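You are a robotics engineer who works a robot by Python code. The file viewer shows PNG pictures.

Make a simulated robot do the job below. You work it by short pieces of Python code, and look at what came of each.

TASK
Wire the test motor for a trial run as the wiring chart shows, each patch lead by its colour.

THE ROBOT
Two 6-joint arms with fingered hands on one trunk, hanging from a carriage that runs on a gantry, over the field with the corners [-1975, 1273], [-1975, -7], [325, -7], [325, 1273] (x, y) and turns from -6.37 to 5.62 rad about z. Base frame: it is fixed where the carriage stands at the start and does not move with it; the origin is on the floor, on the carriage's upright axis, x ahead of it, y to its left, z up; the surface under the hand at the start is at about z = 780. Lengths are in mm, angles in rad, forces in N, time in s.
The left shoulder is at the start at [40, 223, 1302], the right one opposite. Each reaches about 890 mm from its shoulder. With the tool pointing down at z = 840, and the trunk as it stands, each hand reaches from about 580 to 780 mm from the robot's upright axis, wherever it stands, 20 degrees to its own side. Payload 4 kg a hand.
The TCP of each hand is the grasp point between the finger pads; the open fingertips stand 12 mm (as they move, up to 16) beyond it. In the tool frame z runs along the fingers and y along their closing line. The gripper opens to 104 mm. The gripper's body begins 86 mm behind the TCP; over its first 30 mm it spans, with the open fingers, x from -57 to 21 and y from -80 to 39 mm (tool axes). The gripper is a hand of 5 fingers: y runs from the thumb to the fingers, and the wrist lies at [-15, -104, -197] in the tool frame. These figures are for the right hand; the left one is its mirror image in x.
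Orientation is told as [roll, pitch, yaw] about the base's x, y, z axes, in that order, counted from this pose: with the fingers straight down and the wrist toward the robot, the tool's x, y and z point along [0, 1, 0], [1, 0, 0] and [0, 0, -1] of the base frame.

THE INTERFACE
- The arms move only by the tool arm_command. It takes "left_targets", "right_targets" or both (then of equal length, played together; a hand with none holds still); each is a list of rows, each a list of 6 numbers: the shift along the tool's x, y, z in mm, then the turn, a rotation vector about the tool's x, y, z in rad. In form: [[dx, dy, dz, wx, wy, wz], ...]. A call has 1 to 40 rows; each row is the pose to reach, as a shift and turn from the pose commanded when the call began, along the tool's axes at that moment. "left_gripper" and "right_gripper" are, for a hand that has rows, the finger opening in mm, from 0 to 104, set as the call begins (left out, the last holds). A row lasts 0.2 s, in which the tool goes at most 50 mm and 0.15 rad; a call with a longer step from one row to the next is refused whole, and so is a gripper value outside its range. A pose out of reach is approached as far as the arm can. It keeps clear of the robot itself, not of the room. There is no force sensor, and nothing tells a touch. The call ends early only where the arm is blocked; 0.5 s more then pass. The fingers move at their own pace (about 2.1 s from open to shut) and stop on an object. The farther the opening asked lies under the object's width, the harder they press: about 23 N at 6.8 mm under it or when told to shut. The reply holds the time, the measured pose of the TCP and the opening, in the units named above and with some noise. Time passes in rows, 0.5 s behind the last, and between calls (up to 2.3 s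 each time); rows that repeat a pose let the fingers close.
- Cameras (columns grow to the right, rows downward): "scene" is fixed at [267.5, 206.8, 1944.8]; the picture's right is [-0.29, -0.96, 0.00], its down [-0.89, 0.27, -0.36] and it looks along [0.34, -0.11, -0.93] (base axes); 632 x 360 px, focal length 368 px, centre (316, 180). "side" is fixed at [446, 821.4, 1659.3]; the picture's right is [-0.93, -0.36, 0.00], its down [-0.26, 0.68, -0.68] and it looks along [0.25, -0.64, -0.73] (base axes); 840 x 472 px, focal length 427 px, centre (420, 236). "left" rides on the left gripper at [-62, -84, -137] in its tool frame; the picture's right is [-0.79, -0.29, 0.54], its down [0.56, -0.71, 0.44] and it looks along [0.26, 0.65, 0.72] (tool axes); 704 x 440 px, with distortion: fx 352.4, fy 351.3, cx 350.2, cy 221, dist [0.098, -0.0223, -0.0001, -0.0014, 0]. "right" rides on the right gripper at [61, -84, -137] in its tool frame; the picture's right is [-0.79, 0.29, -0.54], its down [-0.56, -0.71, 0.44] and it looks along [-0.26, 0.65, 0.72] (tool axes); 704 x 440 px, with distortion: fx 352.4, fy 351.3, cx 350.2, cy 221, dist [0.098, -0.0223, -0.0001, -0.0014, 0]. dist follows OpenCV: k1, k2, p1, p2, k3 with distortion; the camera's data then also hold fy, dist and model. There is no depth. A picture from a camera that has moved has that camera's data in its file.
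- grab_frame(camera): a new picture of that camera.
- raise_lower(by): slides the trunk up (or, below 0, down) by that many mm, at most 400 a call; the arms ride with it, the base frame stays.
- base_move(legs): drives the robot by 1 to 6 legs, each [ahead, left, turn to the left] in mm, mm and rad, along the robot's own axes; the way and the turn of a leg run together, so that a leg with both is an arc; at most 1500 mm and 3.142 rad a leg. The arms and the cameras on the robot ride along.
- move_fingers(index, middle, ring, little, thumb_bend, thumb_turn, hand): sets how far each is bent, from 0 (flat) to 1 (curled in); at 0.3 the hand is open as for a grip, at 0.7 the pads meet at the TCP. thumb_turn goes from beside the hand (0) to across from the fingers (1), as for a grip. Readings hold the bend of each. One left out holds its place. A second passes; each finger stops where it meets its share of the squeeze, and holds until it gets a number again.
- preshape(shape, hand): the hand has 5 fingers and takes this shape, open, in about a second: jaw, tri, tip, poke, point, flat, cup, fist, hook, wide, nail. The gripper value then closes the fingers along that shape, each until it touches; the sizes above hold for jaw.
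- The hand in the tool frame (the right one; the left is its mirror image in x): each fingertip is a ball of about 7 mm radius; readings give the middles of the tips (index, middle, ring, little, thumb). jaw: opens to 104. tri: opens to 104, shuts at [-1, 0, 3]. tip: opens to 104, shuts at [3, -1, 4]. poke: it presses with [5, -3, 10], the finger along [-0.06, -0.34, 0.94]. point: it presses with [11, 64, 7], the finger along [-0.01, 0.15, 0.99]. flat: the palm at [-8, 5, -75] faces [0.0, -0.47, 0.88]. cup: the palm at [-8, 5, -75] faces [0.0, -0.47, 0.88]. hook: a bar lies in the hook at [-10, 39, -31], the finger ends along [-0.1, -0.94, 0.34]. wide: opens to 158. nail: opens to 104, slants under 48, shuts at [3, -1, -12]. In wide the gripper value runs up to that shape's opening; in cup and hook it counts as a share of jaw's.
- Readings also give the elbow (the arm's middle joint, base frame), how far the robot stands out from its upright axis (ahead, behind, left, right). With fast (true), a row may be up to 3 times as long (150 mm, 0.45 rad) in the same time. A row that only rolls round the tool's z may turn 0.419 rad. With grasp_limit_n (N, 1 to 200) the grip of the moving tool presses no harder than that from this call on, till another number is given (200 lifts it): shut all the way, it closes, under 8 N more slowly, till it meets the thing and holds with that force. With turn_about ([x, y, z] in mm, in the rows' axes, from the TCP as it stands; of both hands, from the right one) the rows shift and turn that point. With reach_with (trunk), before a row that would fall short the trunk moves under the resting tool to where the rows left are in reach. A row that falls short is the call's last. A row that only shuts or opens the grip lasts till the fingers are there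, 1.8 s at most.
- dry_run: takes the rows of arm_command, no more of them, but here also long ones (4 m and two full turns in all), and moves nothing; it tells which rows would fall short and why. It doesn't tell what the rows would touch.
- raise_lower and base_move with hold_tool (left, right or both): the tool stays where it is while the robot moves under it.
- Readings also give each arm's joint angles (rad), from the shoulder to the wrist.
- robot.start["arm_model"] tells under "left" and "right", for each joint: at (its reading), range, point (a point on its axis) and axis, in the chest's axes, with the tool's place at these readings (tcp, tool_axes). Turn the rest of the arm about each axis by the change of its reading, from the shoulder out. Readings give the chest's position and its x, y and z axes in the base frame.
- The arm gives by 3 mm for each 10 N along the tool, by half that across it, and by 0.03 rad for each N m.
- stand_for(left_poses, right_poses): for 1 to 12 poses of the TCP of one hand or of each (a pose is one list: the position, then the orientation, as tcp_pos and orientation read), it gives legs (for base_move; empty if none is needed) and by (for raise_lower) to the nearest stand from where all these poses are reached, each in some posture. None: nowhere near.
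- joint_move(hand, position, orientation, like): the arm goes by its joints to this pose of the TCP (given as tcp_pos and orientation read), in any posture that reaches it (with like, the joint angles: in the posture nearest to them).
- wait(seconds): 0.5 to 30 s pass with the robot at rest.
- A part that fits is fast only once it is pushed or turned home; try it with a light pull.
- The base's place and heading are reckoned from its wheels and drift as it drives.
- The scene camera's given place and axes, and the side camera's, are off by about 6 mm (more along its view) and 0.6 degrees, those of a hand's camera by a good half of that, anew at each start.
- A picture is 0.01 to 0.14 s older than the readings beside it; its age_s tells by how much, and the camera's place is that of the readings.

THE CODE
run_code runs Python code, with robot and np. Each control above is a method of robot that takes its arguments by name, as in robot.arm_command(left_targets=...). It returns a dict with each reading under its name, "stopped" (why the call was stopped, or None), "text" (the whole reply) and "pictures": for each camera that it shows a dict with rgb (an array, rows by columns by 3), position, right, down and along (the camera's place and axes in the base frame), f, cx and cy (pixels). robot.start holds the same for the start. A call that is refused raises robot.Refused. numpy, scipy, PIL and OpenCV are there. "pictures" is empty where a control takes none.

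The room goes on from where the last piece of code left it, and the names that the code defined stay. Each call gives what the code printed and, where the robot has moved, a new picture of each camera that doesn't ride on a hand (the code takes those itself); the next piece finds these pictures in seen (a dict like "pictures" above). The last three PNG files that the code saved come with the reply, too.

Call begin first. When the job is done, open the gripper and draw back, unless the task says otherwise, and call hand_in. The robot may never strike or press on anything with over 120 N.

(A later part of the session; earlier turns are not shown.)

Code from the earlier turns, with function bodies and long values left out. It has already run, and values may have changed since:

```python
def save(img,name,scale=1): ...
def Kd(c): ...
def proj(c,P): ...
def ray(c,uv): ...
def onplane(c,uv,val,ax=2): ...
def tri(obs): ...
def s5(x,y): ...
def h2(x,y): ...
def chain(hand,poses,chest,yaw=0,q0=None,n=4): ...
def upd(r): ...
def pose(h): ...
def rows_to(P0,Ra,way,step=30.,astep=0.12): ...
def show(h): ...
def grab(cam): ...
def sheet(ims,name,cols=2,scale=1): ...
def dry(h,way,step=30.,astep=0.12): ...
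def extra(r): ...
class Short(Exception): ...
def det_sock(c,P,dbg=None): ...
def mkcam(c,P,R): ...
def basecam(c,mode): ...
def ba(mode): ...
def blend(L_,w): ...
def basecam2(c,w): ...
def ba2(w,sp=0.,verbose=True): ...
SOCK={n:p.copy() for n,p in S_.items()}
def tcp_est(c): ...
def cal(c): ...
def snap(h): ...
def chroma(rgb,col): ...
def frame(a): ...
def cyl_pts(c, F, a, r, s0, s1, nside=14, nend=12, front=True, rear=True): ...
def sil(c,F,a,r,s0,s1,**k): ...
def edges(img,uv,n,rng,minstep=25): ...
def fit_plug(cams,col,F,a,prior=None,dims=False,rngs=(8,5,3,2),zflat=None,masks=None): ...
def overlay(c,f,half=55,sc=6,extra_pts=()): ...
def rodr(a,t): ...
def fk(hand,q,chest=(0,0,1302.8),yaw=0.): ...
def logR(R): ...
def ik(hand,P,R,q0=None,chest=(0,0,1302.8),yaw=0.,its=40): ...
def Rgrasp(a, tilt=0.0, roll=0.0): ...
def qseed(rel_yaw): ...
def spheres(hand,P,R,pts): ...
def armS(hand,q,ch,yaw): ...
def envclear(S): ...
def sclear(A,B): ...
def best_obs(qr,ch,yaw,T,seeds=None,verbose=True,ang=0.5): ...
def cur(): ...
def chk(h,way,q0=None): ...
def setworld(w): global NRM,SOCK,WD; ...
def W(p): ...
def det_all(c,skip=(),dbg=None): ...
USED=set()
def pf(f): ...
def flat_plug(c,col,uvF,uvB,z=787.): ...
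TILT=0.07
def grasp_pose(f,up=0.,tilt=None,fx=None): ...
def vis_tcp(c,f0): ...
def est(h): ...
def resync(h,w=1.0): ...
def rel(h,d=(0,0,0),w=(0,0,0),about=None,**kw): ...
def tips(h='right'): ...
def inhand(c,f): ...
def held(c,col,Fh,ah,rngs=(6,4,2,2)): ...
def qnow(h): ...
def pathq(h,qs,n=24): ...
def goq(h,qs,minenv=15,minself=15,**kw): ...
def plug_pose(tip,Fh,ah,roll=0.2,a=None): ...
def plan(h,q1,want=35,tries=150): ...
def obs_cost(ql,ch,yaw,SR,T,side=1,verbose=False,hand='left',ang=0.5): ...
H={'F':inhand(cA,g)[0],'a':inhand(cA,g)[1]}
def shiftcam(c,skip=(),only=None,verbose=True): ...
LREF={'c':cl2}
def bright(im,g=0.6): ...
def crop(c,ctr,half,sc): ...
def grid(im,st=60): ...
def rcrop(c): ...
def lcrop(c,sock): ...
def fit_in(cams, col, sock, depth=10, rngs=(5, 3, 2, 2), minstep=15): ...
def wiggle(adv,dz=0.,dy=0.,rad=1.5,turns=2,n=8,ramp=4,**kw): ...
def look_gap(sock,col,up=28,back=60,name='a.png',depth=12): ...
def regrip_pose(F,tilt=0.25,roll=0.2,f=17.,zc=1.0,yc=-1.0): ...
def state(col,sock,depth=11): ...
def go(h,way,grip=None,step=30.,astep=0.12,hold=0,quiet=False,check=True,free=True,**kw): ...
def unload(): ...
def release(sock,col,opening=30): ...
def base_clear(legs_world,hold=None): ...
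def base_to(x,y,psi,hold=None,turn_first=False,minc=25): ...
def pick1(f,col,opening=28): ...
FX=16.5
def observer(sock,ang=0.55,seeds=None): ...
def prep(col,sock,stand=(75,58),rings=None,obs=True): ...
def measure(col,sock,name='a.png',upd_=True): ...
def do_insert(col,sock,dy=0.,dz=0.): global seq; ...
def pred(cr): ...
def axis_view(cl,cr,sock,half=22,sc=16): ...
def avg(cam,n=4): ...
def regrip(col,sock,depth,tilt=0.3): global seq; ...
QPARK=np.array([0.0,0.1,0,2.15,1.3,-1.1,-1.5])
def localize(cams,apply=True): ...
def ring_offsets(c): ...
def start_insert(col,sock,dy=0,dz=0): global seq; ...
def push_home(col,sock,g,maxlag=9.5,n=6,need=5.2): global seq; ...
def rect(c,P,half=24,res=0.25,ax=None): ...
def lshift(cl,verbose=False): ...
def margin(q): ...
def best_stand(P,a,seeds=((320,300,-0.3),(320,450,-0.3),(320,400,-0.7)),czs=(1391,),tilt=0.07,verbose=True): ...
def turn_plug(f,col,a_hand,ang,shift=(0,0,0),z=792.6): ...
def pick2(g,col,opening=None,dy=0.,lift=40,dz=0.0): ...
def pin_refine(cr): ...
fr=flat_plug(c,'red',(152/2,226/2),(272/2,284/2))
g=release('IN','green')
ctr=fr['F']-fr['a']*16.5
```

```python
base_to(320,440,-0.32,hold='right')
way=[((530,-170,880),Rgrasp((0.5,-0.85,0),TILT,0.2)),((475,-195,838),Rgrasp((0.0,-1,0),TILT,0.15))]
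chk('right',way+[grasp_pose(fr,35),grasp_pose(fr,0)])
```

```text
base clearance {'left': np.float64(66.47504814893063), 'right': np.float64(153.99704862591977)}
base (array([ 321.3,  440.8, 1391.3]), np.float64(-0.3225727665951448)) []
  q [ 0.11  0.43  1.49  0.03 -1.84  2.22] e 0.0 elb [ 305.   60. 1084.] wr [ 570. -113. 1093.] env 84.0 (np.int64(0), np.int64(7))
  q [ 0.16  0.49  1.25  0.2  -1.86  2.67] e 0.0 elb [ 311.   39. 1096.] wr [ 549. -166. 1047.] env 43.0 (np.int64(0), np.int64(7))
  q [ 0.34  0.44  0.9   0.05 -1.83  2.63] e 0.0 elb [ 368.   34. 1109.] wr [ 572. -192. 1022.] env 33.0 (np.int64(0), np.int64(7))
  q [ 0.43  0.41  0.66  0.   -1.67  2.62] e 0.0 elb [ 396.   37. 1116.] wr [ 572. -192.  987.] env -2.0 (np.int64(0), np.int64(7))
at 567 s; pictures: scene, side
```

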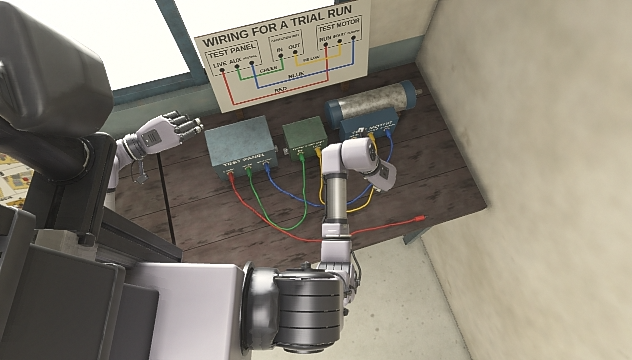

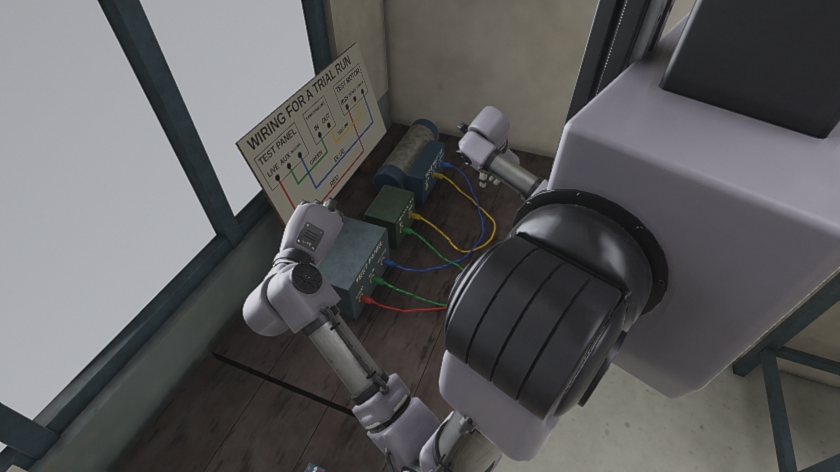

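```python
go('right',way,hold=1); c=snap('right')
fr=fit_plug([c],'red',fr['F'],fr['a'],zflat=787,rngs=(10,6,3,2)); pf(fr); save(c['rgb'],'b.png',1.5)
g=pick1(fr,'red',28)
```

```text
right t 569.6 P [ 473.88 -195.44  837.93] err [-1.12 -0.44 -0.07] [-2.  2. -2.] w 33.0 q [ 0.16  0.49  1.25  0.2  -1.86  2.68] []
F [ 465.5  -229.88  786.98] a [-0.07, -0.998, -0.001] n [48] med 0.17 rb 7.0
  q [ 0.35  0.44  0.9   0.06 -1.83  2.63] e 0.0 elb [ 369.   34. 1109.] wr [ 573. -192. 1022.] env 33.0 (np.int64(0), np.int64(7))
right t 570.5 P [ 465.67 -213.11  827.63] err [-0.99  0.31  1.13] [1. 1. 4.] w 28.1 q [ 0.34  0.44  0.91  0.06 -1.84  2.63] []
F [ 465.01 -228.2   786.99] a [-0.077, -0.997, -0.0] n [36] med 0.17 rb 7.0
right t 571.4 P [ 465.81 -211.    800.41] err [-0.47  0.75 -0.09] [1. 1. 3.] w 28.3 q [ 0.39  0.41  0.74  0.02 -1.73  2.64] []
F [ 464.95 -229.85  786.96] a [-0.07, -0.998, 0.001] n [45] med 0.23 rb 7.0
(array([17.53, -0.26, 14.76]), array([ 1.  , -0.  ,  0.07]))
at 571 s; pictures: scene, side, b.png, a.png
```

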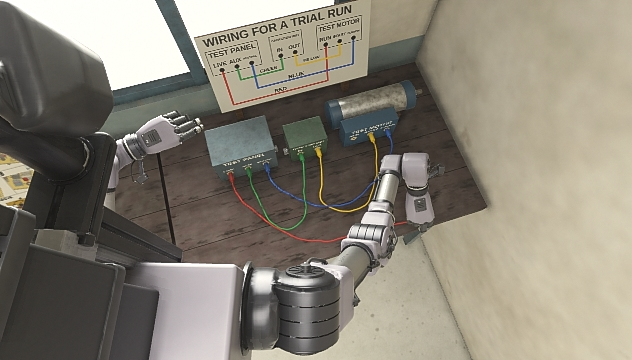

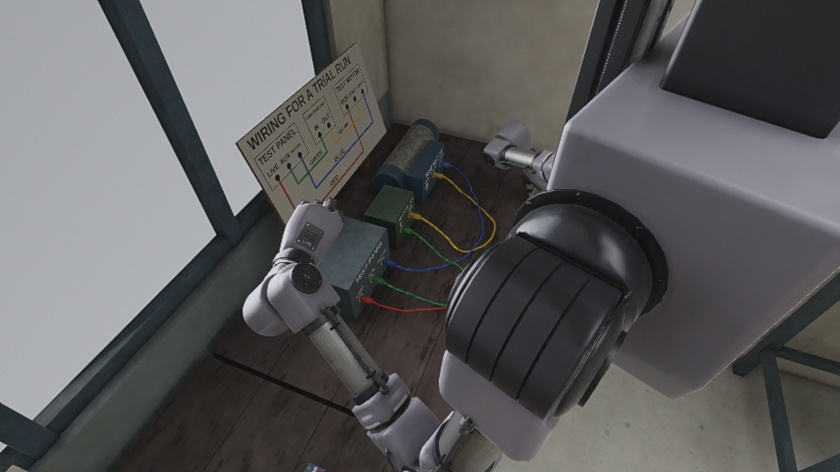

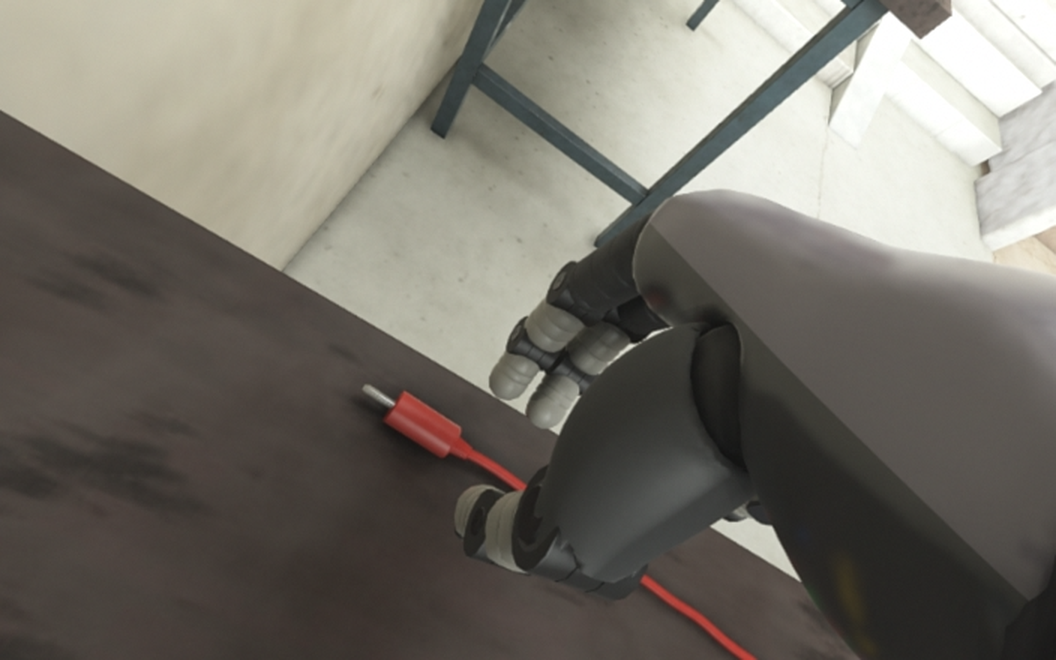

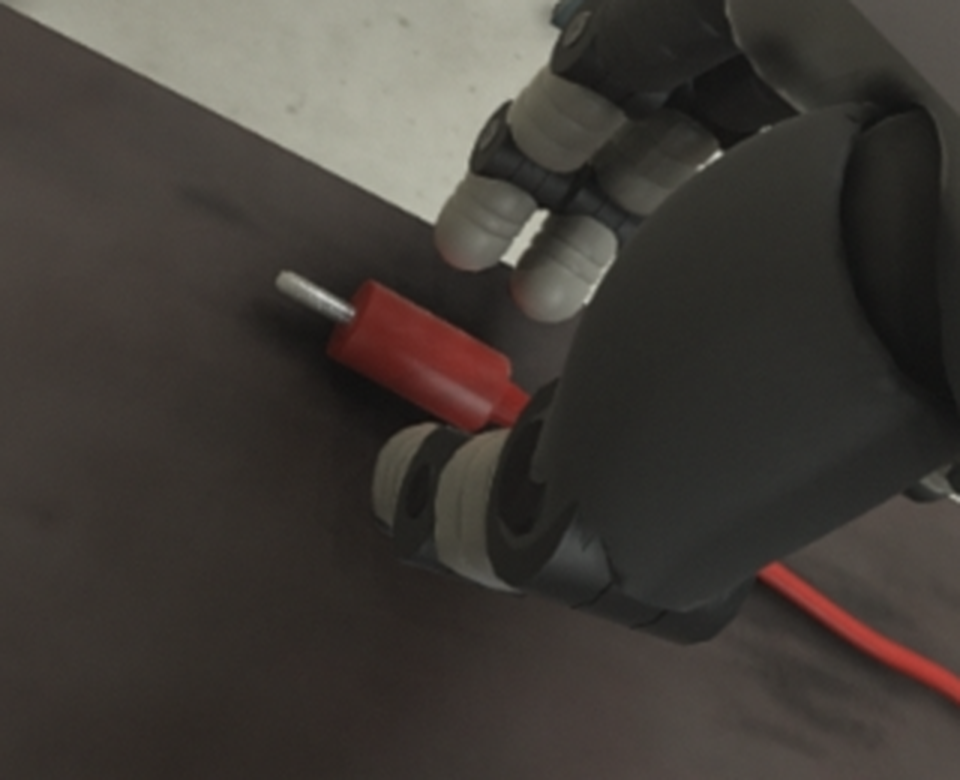

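```python
FX0=FX; FX=16.0
c5=pick2(g,'red',lift=38); H['F']=H['F']+np.array([0,0,0.8]); FX=FX0
```

```text
right t 572.6 P [ 466.05 -214.22  792.58] err [-0.03 -0.33  1.08] [ 1.  1. -4.] w 27.8 q [ 0.43  0.41  0.65  0.01 -1.67  2.63] []
w 27.8 tips [[6.7, 20.4, 2.9], [-9.6, 20.1, 3.0], [-0.2, -22.1, 2.8]]
right t 574.1 P [ 466.06 -214.5   792.4 ] err [-0.02 -0.61  0.9 ] [ 0.  0. -4.] w 9.9 q [ 0.43  0.41  0.65  0.01 -1.67  2.63] []
w 9.9 tips [[7.7, 11.4, 3.6], [-9.2, 12.1, 3.1], [0.1, -12.4, 3.3]]
F [ 465.36 -229.96  787.  ] a [-0.098, -0.995, -0.0] n [24] med 0.13 rb 7.0
{'F': array([14.92, -0.08,  6.47]), 'a': array([1.  , 0.02, 0.07])}
right t 575.5 P [ 465.73 -212.35  810.62] err [-0.35  1.54 -0.88] [ 1. -1. -4.] w 8.6 q [ 0.37  0.43  0.81  0.04 -1.77  2.63] []
right t 576.5 P [ 466.21 -213.18  830.55] err [0.13 0.71 1.05] [-1.  0. -4.] w 8.6 q [ 0.34  0.45  0.93  0.06 -1.85  2.64] []
w 8.6 tips [[5.8, 12.3, 4.2], [-9.7, 12.0, 3.8], [0.1, -12.4, 3.3]]
at 577 s; pictures: scene, side, a.png
```

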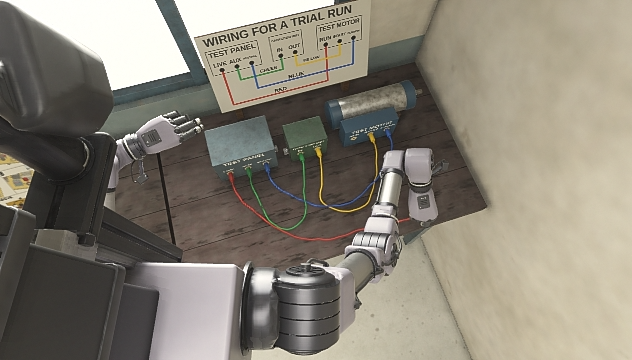

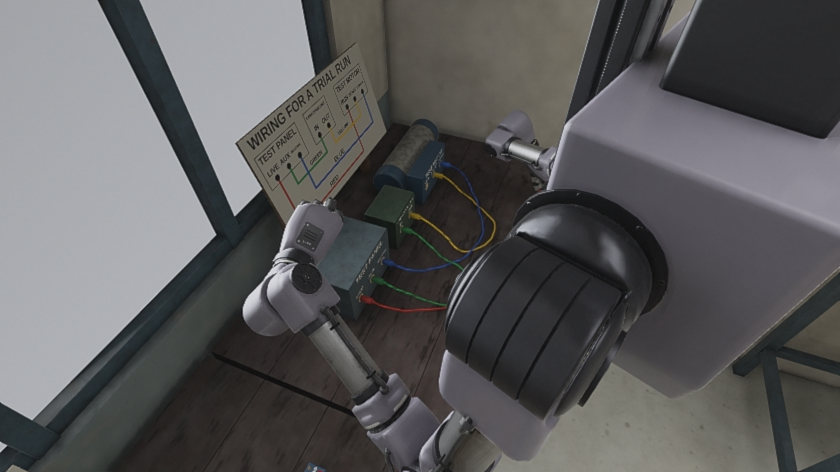

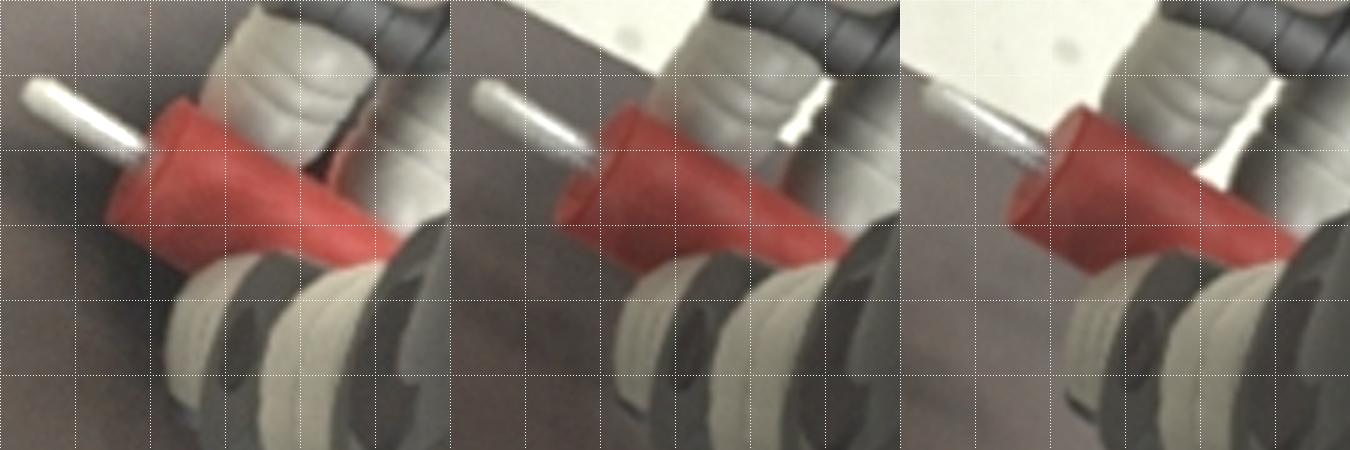

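```python
way=[((520,-150,842),Rgrasp((0.45,-0.9,0),TILT,0.2)),((595,-100,845),Rgrasp((0.9,-0.42,0),TILT,0.2))]
chk('right',way); go('right',way,step=15,astep=0.1,hold=1); c1=snap('right')
base_to(257,342,-0.28,hold='right')
way=[plug_pose(SOCK['RUN']-NRM*72,H['F'],H['a'])]
chk('right',way); go('right',way,step=15,astep=0.1,hold=1); c2=snap('right'); tips()
sheet([c1,c2],'a.png'); sheet([rcrop(c1),rcrop(c2)],'b.png')
```

```text
q [ 0.08  0.37  1.44 -0.   -1.78  2.3 ] e 0.0 elb [ 302.   80. 1074.] wr [ 564.  -96. 1055.] env 46.0 (np.int64(0), np.int64(7))
  q [ 0.09  0.2   1.48 -0.25 -1.56  1.7 ] e 0.0 elb [ 326.  132. 1059.] wr [ 596.  -30. 1058.] env 49.0 (np.int64(0), np.int64(7))
right t 579.8 P [ 594.5  -100.    845.63] err [-0.5  -0.    0.63] [-0. -0. -2.] w 8.7 q [ 0.09  0.2   1.48 -0.25 -1.56  1.7 ] []
base clearance {'left': np.float64(94.30341781261092), 'right': np.float64(88.86690897687629)}
base (array([ 256.1,  343.9, 1390.3]), np.float64(-0.2817061456500216)) []
  q [ 0.32 -0.05  1.18 -0.47 -1.33  1.38] e 0.0 elb [ 369.   97. 1074.] wr [ 652.  -36. 1048.] env 39.0 (np.int64(0), np.int64(7))
right t 585.2 P [684.33 -98.72 835.56] err [0.75 0.03 0.25] [-1.  2. -4.] w 8.3 q [ 0.33 -0.05  1.18 -0.47 -1.33  1.39] []
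w 8.3 tips [[5.9, 12.0, 3.6], [-9.8, 11.2, 4.3], [-0.3, -12.1, 3.4]]
at 585 s; pictures: scene, side, a.png, b.png
```

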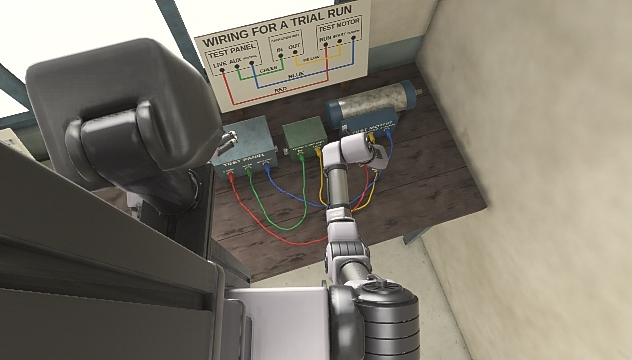

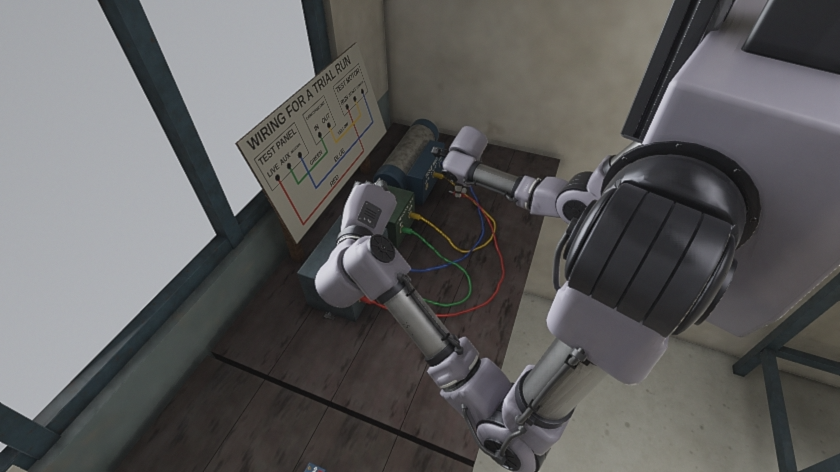

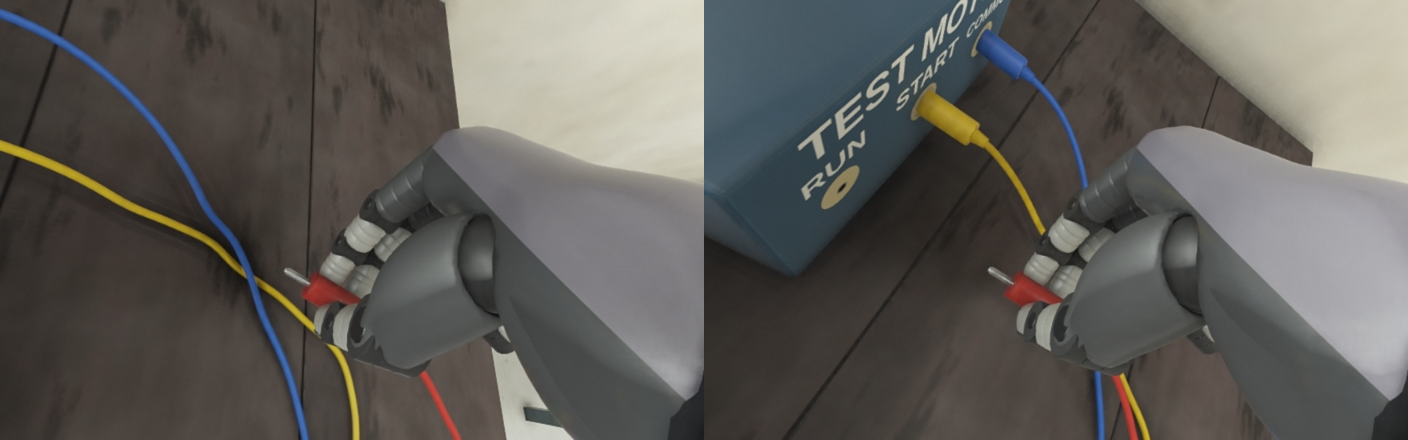

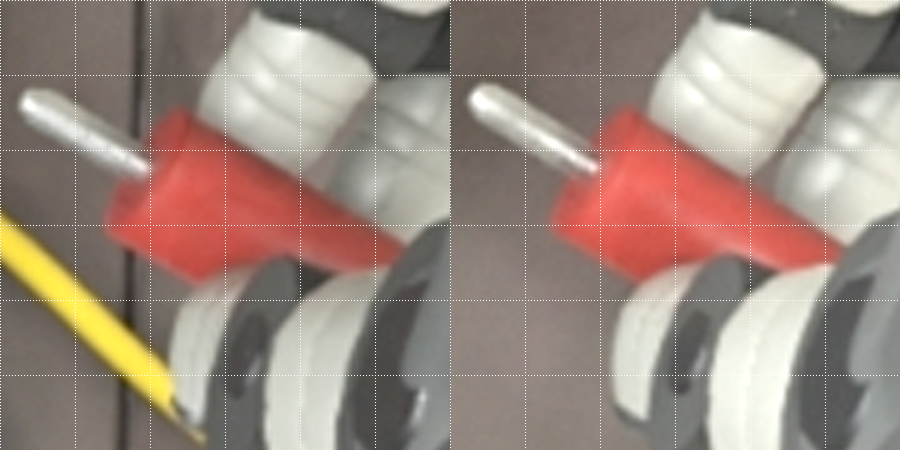

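```python
g=prep('red','RUN',stand=(72,64,57)); tips()
```

```text
right t 585.7 P [683.86 -98.86 835.34] err [ 0.27 -0.1   0.03] [-1.  3. -3.] w 8.3 q [ 0.32 -0.05  1.18 -0.47 -1.33  1.39] []
right t 586.6 P [692.48 -99.15 835.41] err [ 0.9  -0.39  0.1 ] [-1.  2. -3.] w 8.3 q [ 0.35 -0.06  1.14 -0.48 -1.32  1.4 ] []
right t 587.1 P [698.78 -98.93 834.61] err [ 0.2  -0.18 -0.7 ] [-1.  3. -4.] w 8.3 q [ 0.37 -0.06  1.1  -0.48 -1.31  1.4 ] []
world [-0.15  1.34  0.  ] -0.0001 rms 0.47 [['RUN'], ['RUN'], ['RUN']]
  d 400.0 u [ 0.47 -0.87 -0.15] px 600.0 340.0 env 42.0 self 79.0 ql [-0.01 -0.18  1.3   2.1  -0.91 -2.34] P [717. 153. 933.] C [583. 251. 890.] o [ 0.23 -1.26 -1.21]
path clear env 42 self 79 8
left t 589.5 P [717.36 152.07 930.74] err [ 0.5  -0.59 -1.85] [ 0.  1. -1.] w 8.0 q [-0.01 -0.18  1.29  2.11 -0.92 -2.34] []
right t 590.8 P [725.14 -97.42 835.01] err [ 0.18 -0.31 -0.31] [2. 2. 5.] w 8.6 q [ 0.46 -0.07  0.97 -0.5  -1.27  1.43] []
  cam fix ['RUN'] [ 0.15  0.07  0.13 -0.25 -0.21  0.41] [-0.  0.]
[]
tip-sock [-29.9   -0.18  -0.17] a [1.0, -0.016, 0.003] n [29, 35] med 0.16 inhand [14.8  -0.46  7.21] [0.997, 0.044, 0.061] T-cmd [ 0.22 -0.34 -0.24]
w 8.6 tips [[5.9, 12.0, 3.6], [-10.4, 10.2, 3.9], [-0.3, -12.1, 3.4]]
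at 591 s; pictures: scene, side, a.png, b.png
```

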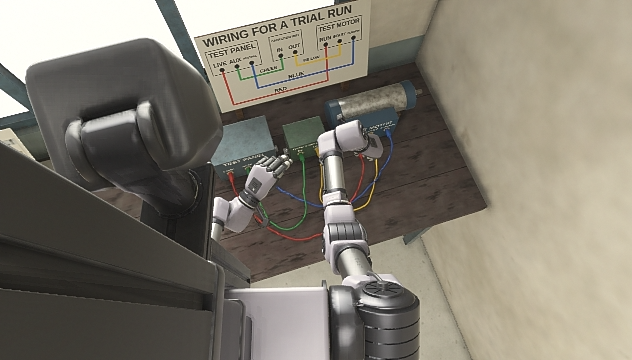

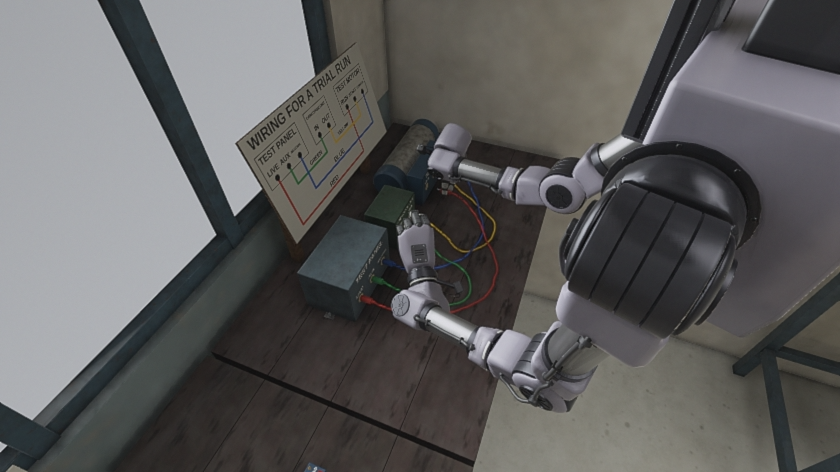

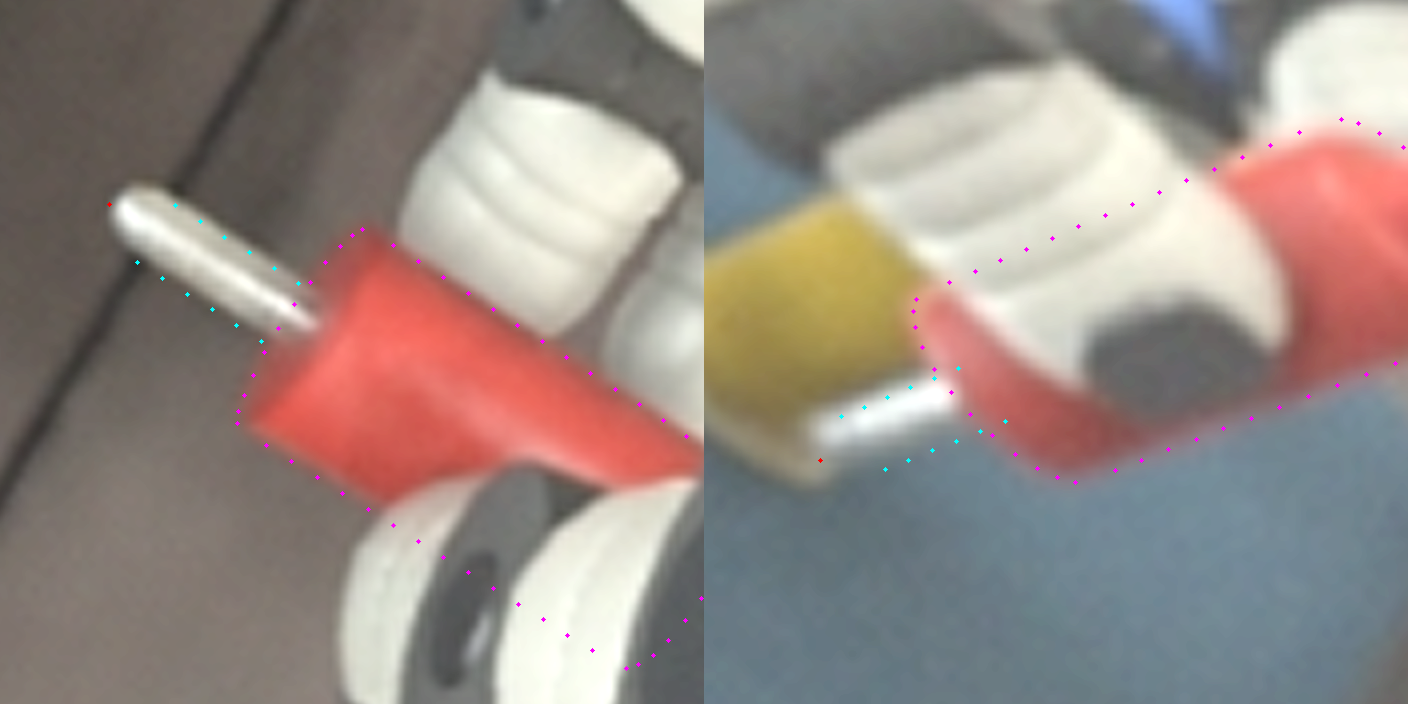

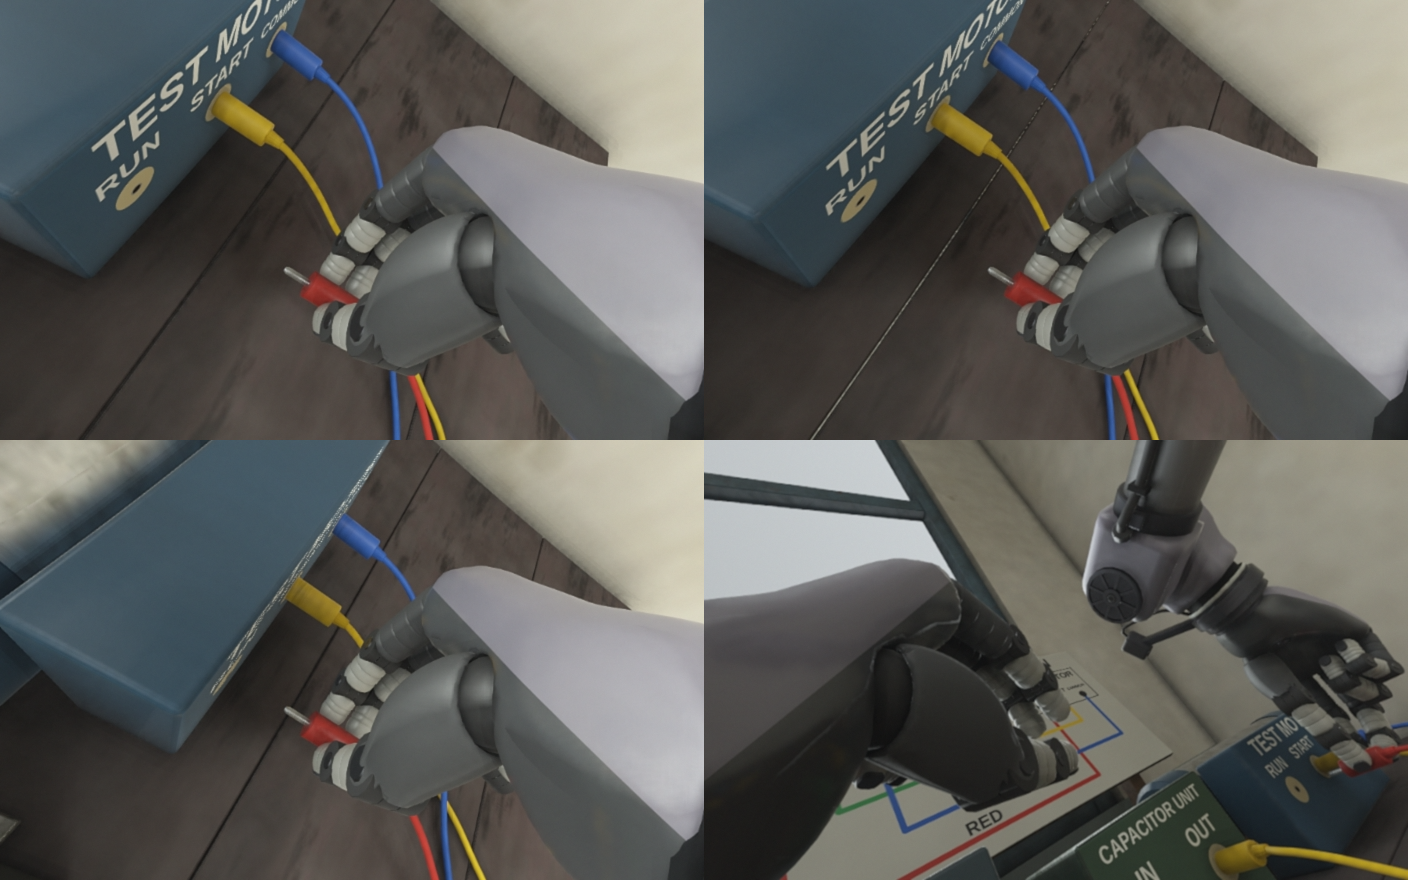

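```python
H['a']=H['a']+np.array([0,0,-0.02]); pin_refine(snap('right')); LREF['rings']=['none']
start_insert('red','RUN')
```

```text
pin dy 0.44 sides 0.74 -0.91
  pin dy -0.0 sides -0.14 -0.13
{'F': array([14.8 , -0.22,  7.21]), 'a': array([1.  , 0.07, 0.04])}
right t 591.9 P [752.04 -97.86 836.81] err [0.72 0.12 1.27] [ 7. -3. -1.] w 8.6 q [ 0.56 -0.07  0.81 -0.5  -1.22  1.42] []
pred tip [-2.92  0.04  1.75]
at 592 s; pictures: scene, side, a.png, b.png
```

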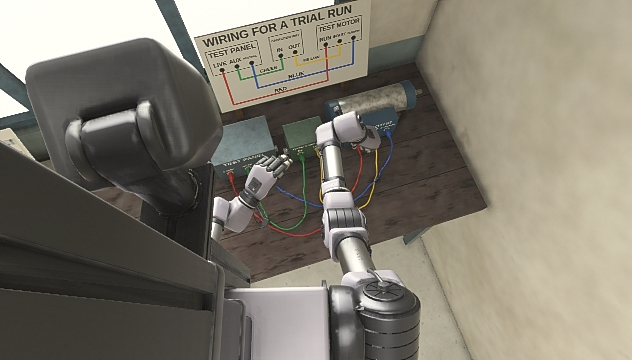

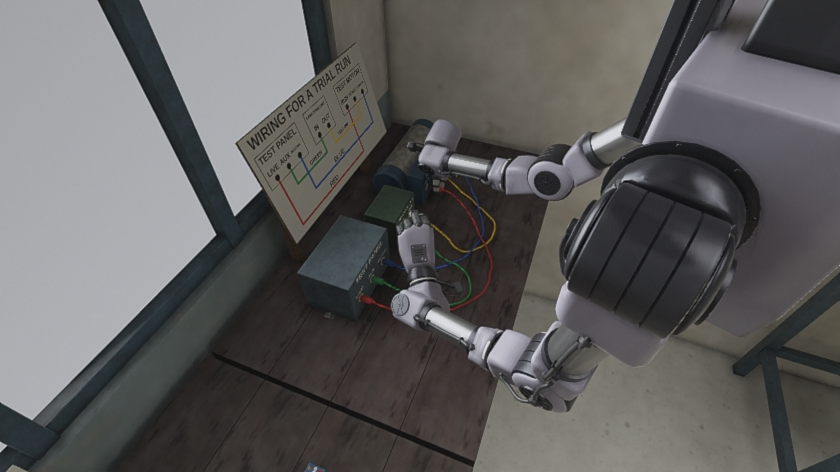

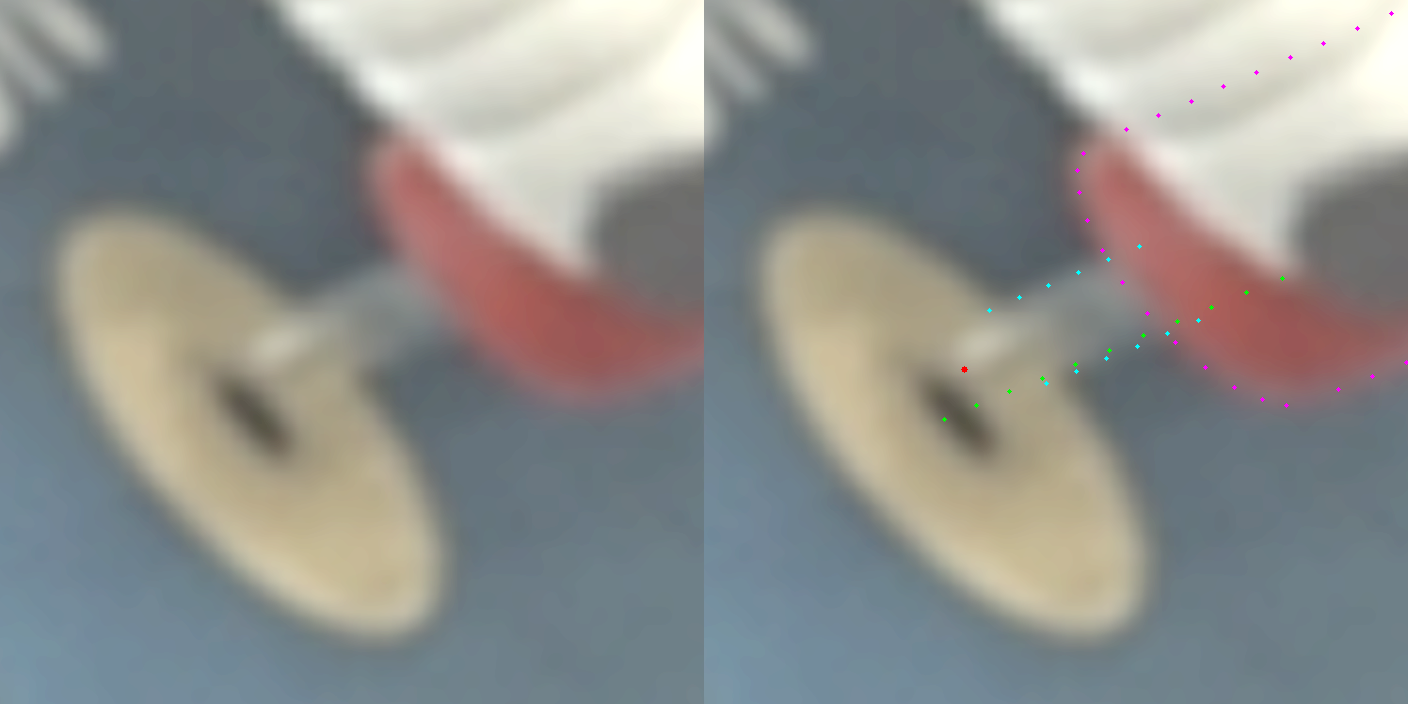

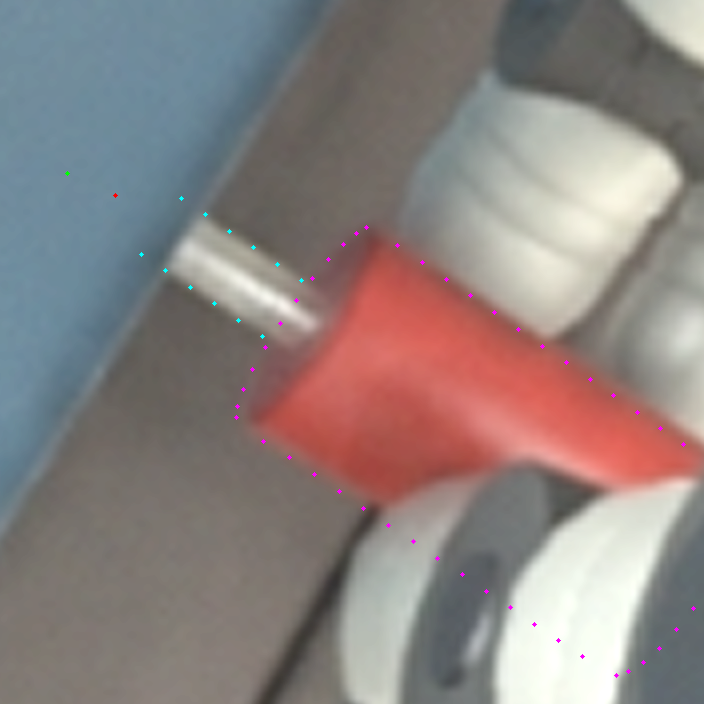

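```python
go('right',plug_pose(SOCK['RUN']-NRM*3+np.array([0,0,-1.1]),H['F'],H['a']),step=2,hold=1)
cr=snap('right'); p=pred(cr); off=p['F']+14*p['a']-SOCK['RUN']; print(off)
g=do_insert('red','RUN',dy=float(np.clip(-0.5*off[1],-1,1)),dz=float(-1.1-0.5*off[2]))
```

```text
right t 592.4 P [751.29 -97.46 835.23] err [-1.03  0.52  0.8 ] [ 6. -3. -2.] w 8.6 q [ 0.56 -0.07  0.8  -0.5  -1.21  1.42] []
[-3.71 -0.04 -0.2 ]
right t 594.5 P [759.25 -97.87 835.25] err [-2.07  0.09 -0.28] [-4.  0. -2.] w 8.5 q [ 0.59 -0.08  0.74 -0.52 -1.19  1.44] []
  depth 4.52 a [1.0, 0.022, -0.018] n [18, 38] med 0.28
(array([14.92, -0.42,  6.96]), array([1.  , 0.05, 0.06]))
right t 596.5 P [763.36 -99.06 835.35] err [-2.96 -1.1  -1.19] [-3.  2. -3.] w 8.9 q [ 0.61 -0.08  0.7  -0.52 -1.18  1.45] []
  depth 8.91 a [0.999, 0.04, -0.033] n [11, 35] med 0.26
(array([15.66, -0.58,  7.15]), array([1.  , 0.03, 0.08]))
w 8.9 tips [[5.4, 11.9, 3.6], [-9.6, 11.2, 4.6], [-1.5, -11.9, 2.5]]
at 597 s; pictures: scene, side, b.png
```

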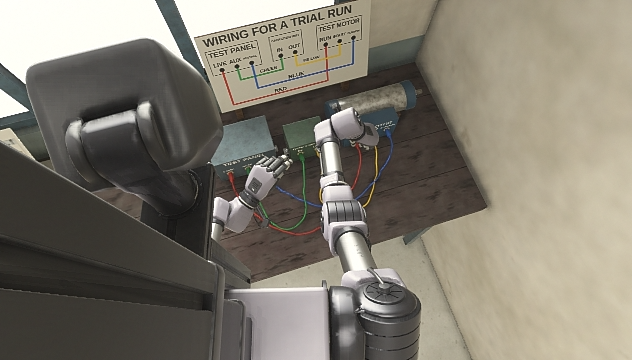

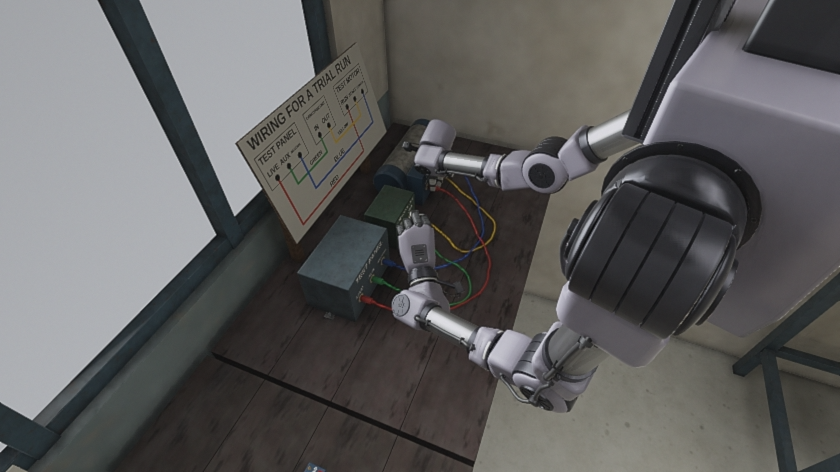

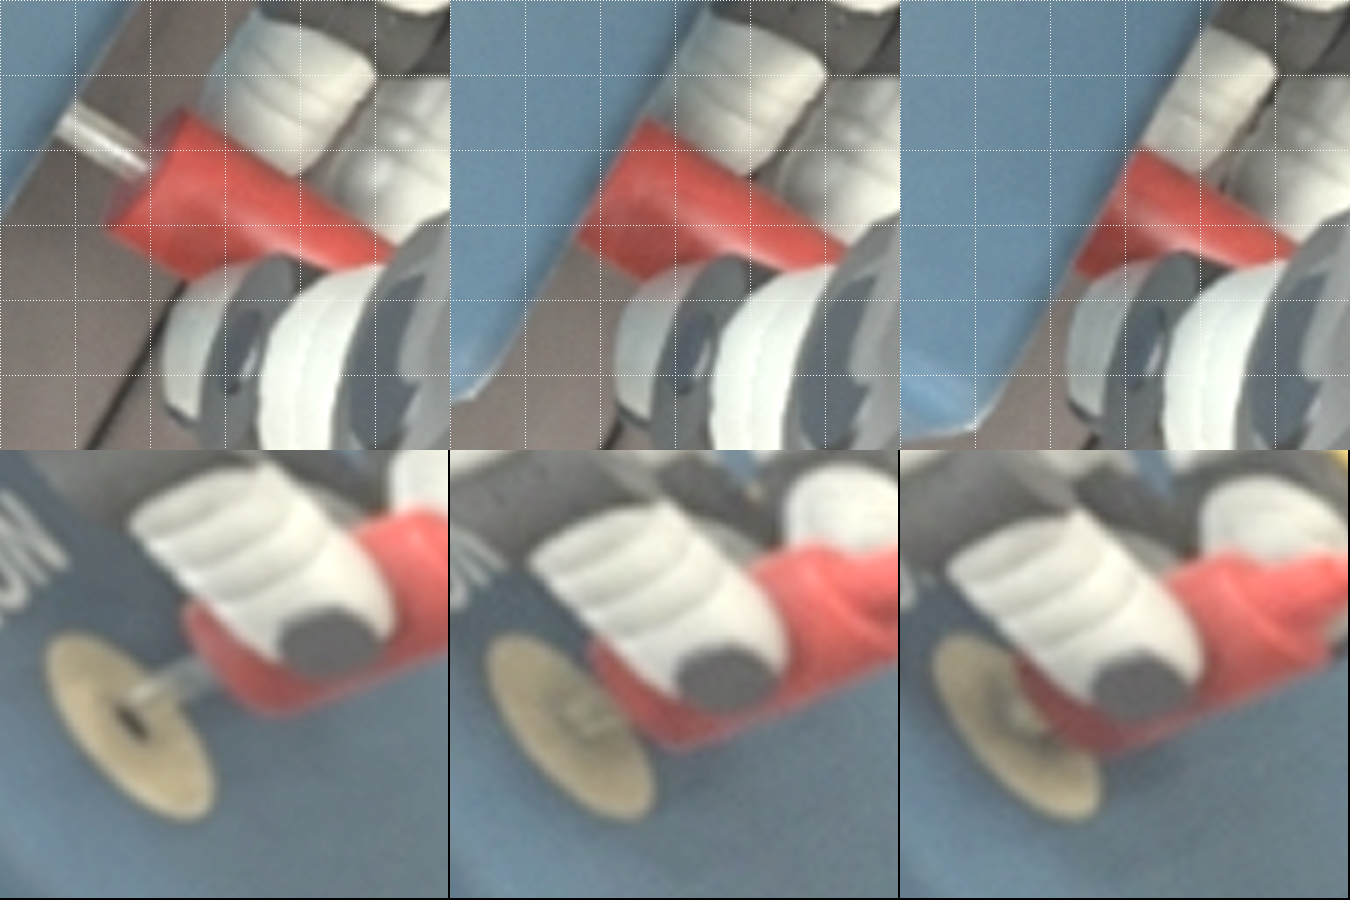

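```python
rel('right',NRM*1.5+np.array([0,0.3,0]),hold=1,free=False)
g=regrip('red','RUN',9.0)
```

```text
right t 597.0 P [763.97 -99.55 836.15] err [-3.85 -1.89 -0.38] [-4.  4. -3.] w 8.8 q [ 0.62 -0.08  0.69 -0.52 -1.18  1.46] []
right t 597.7 P [763.93 -99.57 835.52] err [-0.35 -0.18 -0.66] [-4. -3. -3.] w 8.8 q [ 0.61 -0.08  0.71 -0.52 -1.18  1.45] []
right t 599.5 P [ 763.89 -100.95  836.31] err [-0.39 -1.56  0.13] [-4. -2. -3.] w 30.6 q [ 0.61 -0.08  0.71 -0.52 -1.18  1.45] []
right t 601.1 P [757.91 -97.28 855.81] err [ 0.54 -0.24  1.6 ] [-3.  0.  3.] w 30.6 q [ 0.41 -0.08  1.07 -0.49 -1.15  1.56] []
  depth 8.79 a [0.998, 0.06, 0.017] n [48, 48] med 0.3
right t 602.4 P [760.72 -95.83 831.76] err [-0.45  1.21 -0.45] [-3.  2.  4.] w 30.6 q [ 0.44 -0.08  0.95 -0.51 -1.06  1.61] []
  depth 8.3 a [0.999, 0.038, 0.017] n [49, 24] med 0.23
(array([16.12,  0.33,  7.95]), array([ 0.96, -0.04,  0.28]))
at 603 s; pictures: scene, side, b.png
```

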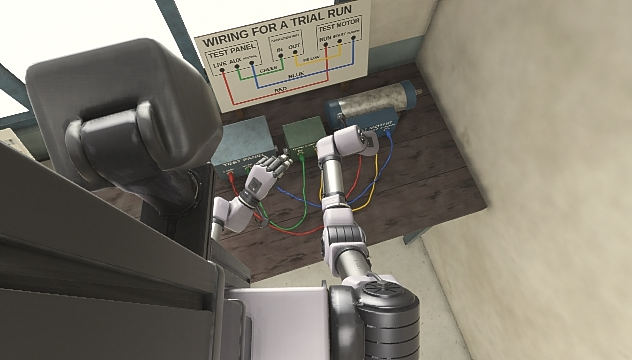

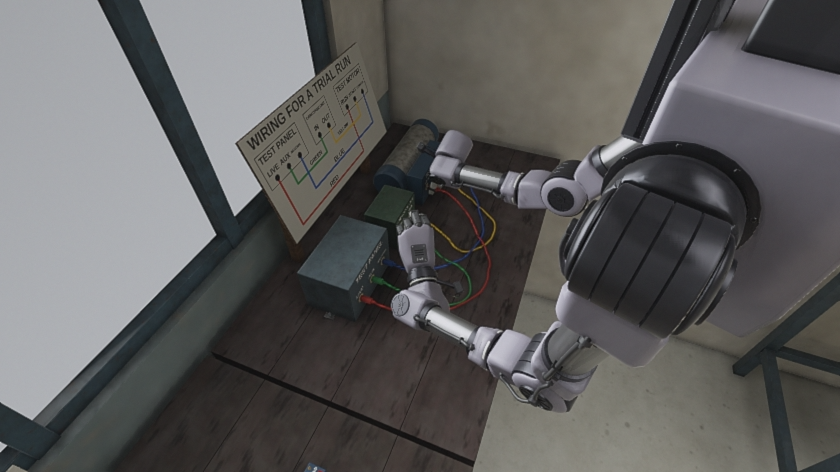

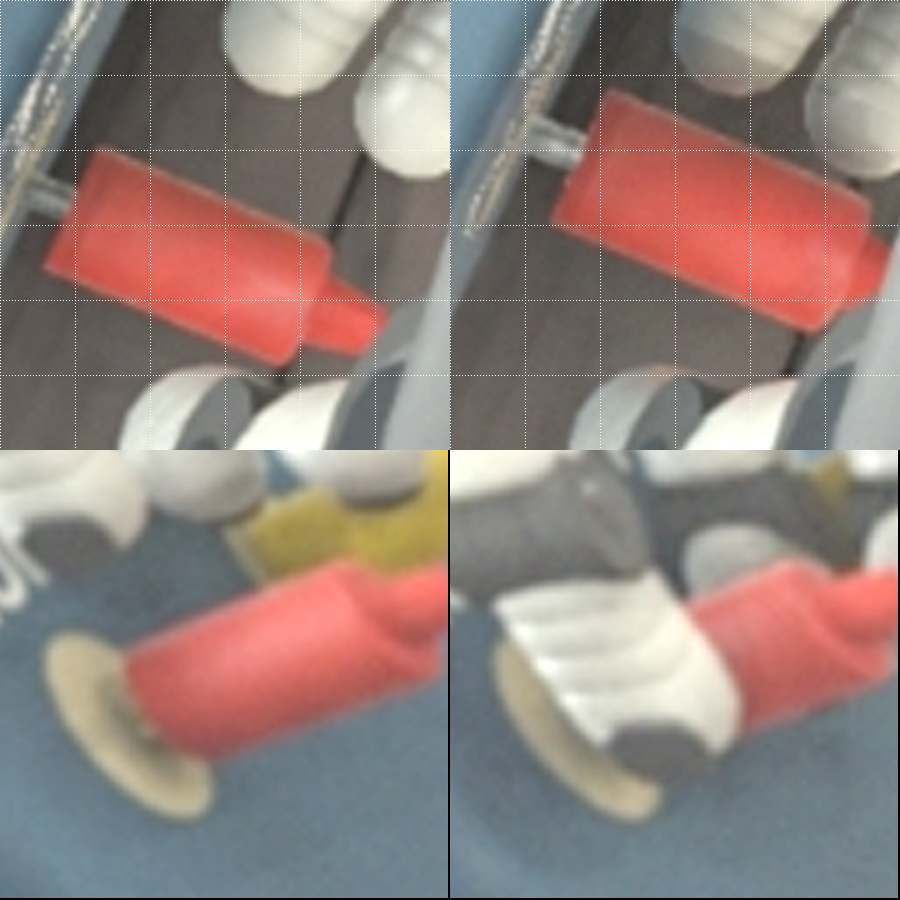

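```python
rel('right',(0,-0.9,0),hold=1,free=False)
g=push_home('red','RUN',g)
```

```text
right t 603.3 P [760.93 -96.87 832.19] err [-0.04  0.62  0.17] [-2.  1.  3.] w 30.6 q [ 0.44 -0.07  0.95 -0.51 -1.06  1.61] []
right t 605.6 P [761.11 -97.06 832.71] err [0.14 0.43 0.68] [-2.  1.  3.] w 6.9 q [ 0.44 -0.07  0.95 -0.51 -1.06  1.61] []
w 6.9 tips [[5.9, 9.9, 4.6], [-10.1, 9.6, 3.6], [-0.2, -12.3, 2.0]]
  depth 8.84 a [1.0, -0.02, 0.011] n [36, 24] med 0.27
right t 606.9 P [761.82 -97.88 832.94] err [-2.15 -0.39 -0.4 ] [-2.  3.  1.] w 7.0 q [ 0.44 -0.07  0.94 -0.51 -1.07  1.61] []
  depth 8.87 a [1.0, 0.01, -0.017] n [35, 25] med 0.27
  lag 2.1 adv 0.5
right t 608.2 P [761.45 -97.73 832.03] err [-5.52 -0.24 -2.07] [-1.  6.  0.] w 7.0 q [ 0.45 -0.07  0.93 -0.51 -1.07  1.61] []
  depth 8.87 a [1.0, 0.01, -0.021] n [34, 17] med 0.31
  lag 5.5 adv 0.8
right t 609.5 P [763.27 -98.97 832.17] err [-6.69 -1.48 -2.61] [-2.  9.  1.] w 7.0 q [ 0.46 -0.07  0.92 -0.51 -1.06  1.61] []
  depth 9.99 a [0.999, 0.032, -0.015] n [34, 13] med 0.27
  lag 6.7 adv 2.4
right t 610.8 P [767.35 -98.84 833.79] err [-5.62 -1.35 -1.8 ] [-1.  8.  2.] w 6.9 q [ 0.47 -0.07  0.9  -0.51 -1.06  1.62] []
  depth 13.01 a [0.998, 0.04, -0.053] n [26, 14] med 0.26
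  lag 5.6 adv 5.7
w 6.9 tips [[5.9, 9.9, 4.6], [-10.4, 9.5, 2.9], [0.1, -13.8, 2.7]]
at 611 s; pictures: scene, side, c.png
```

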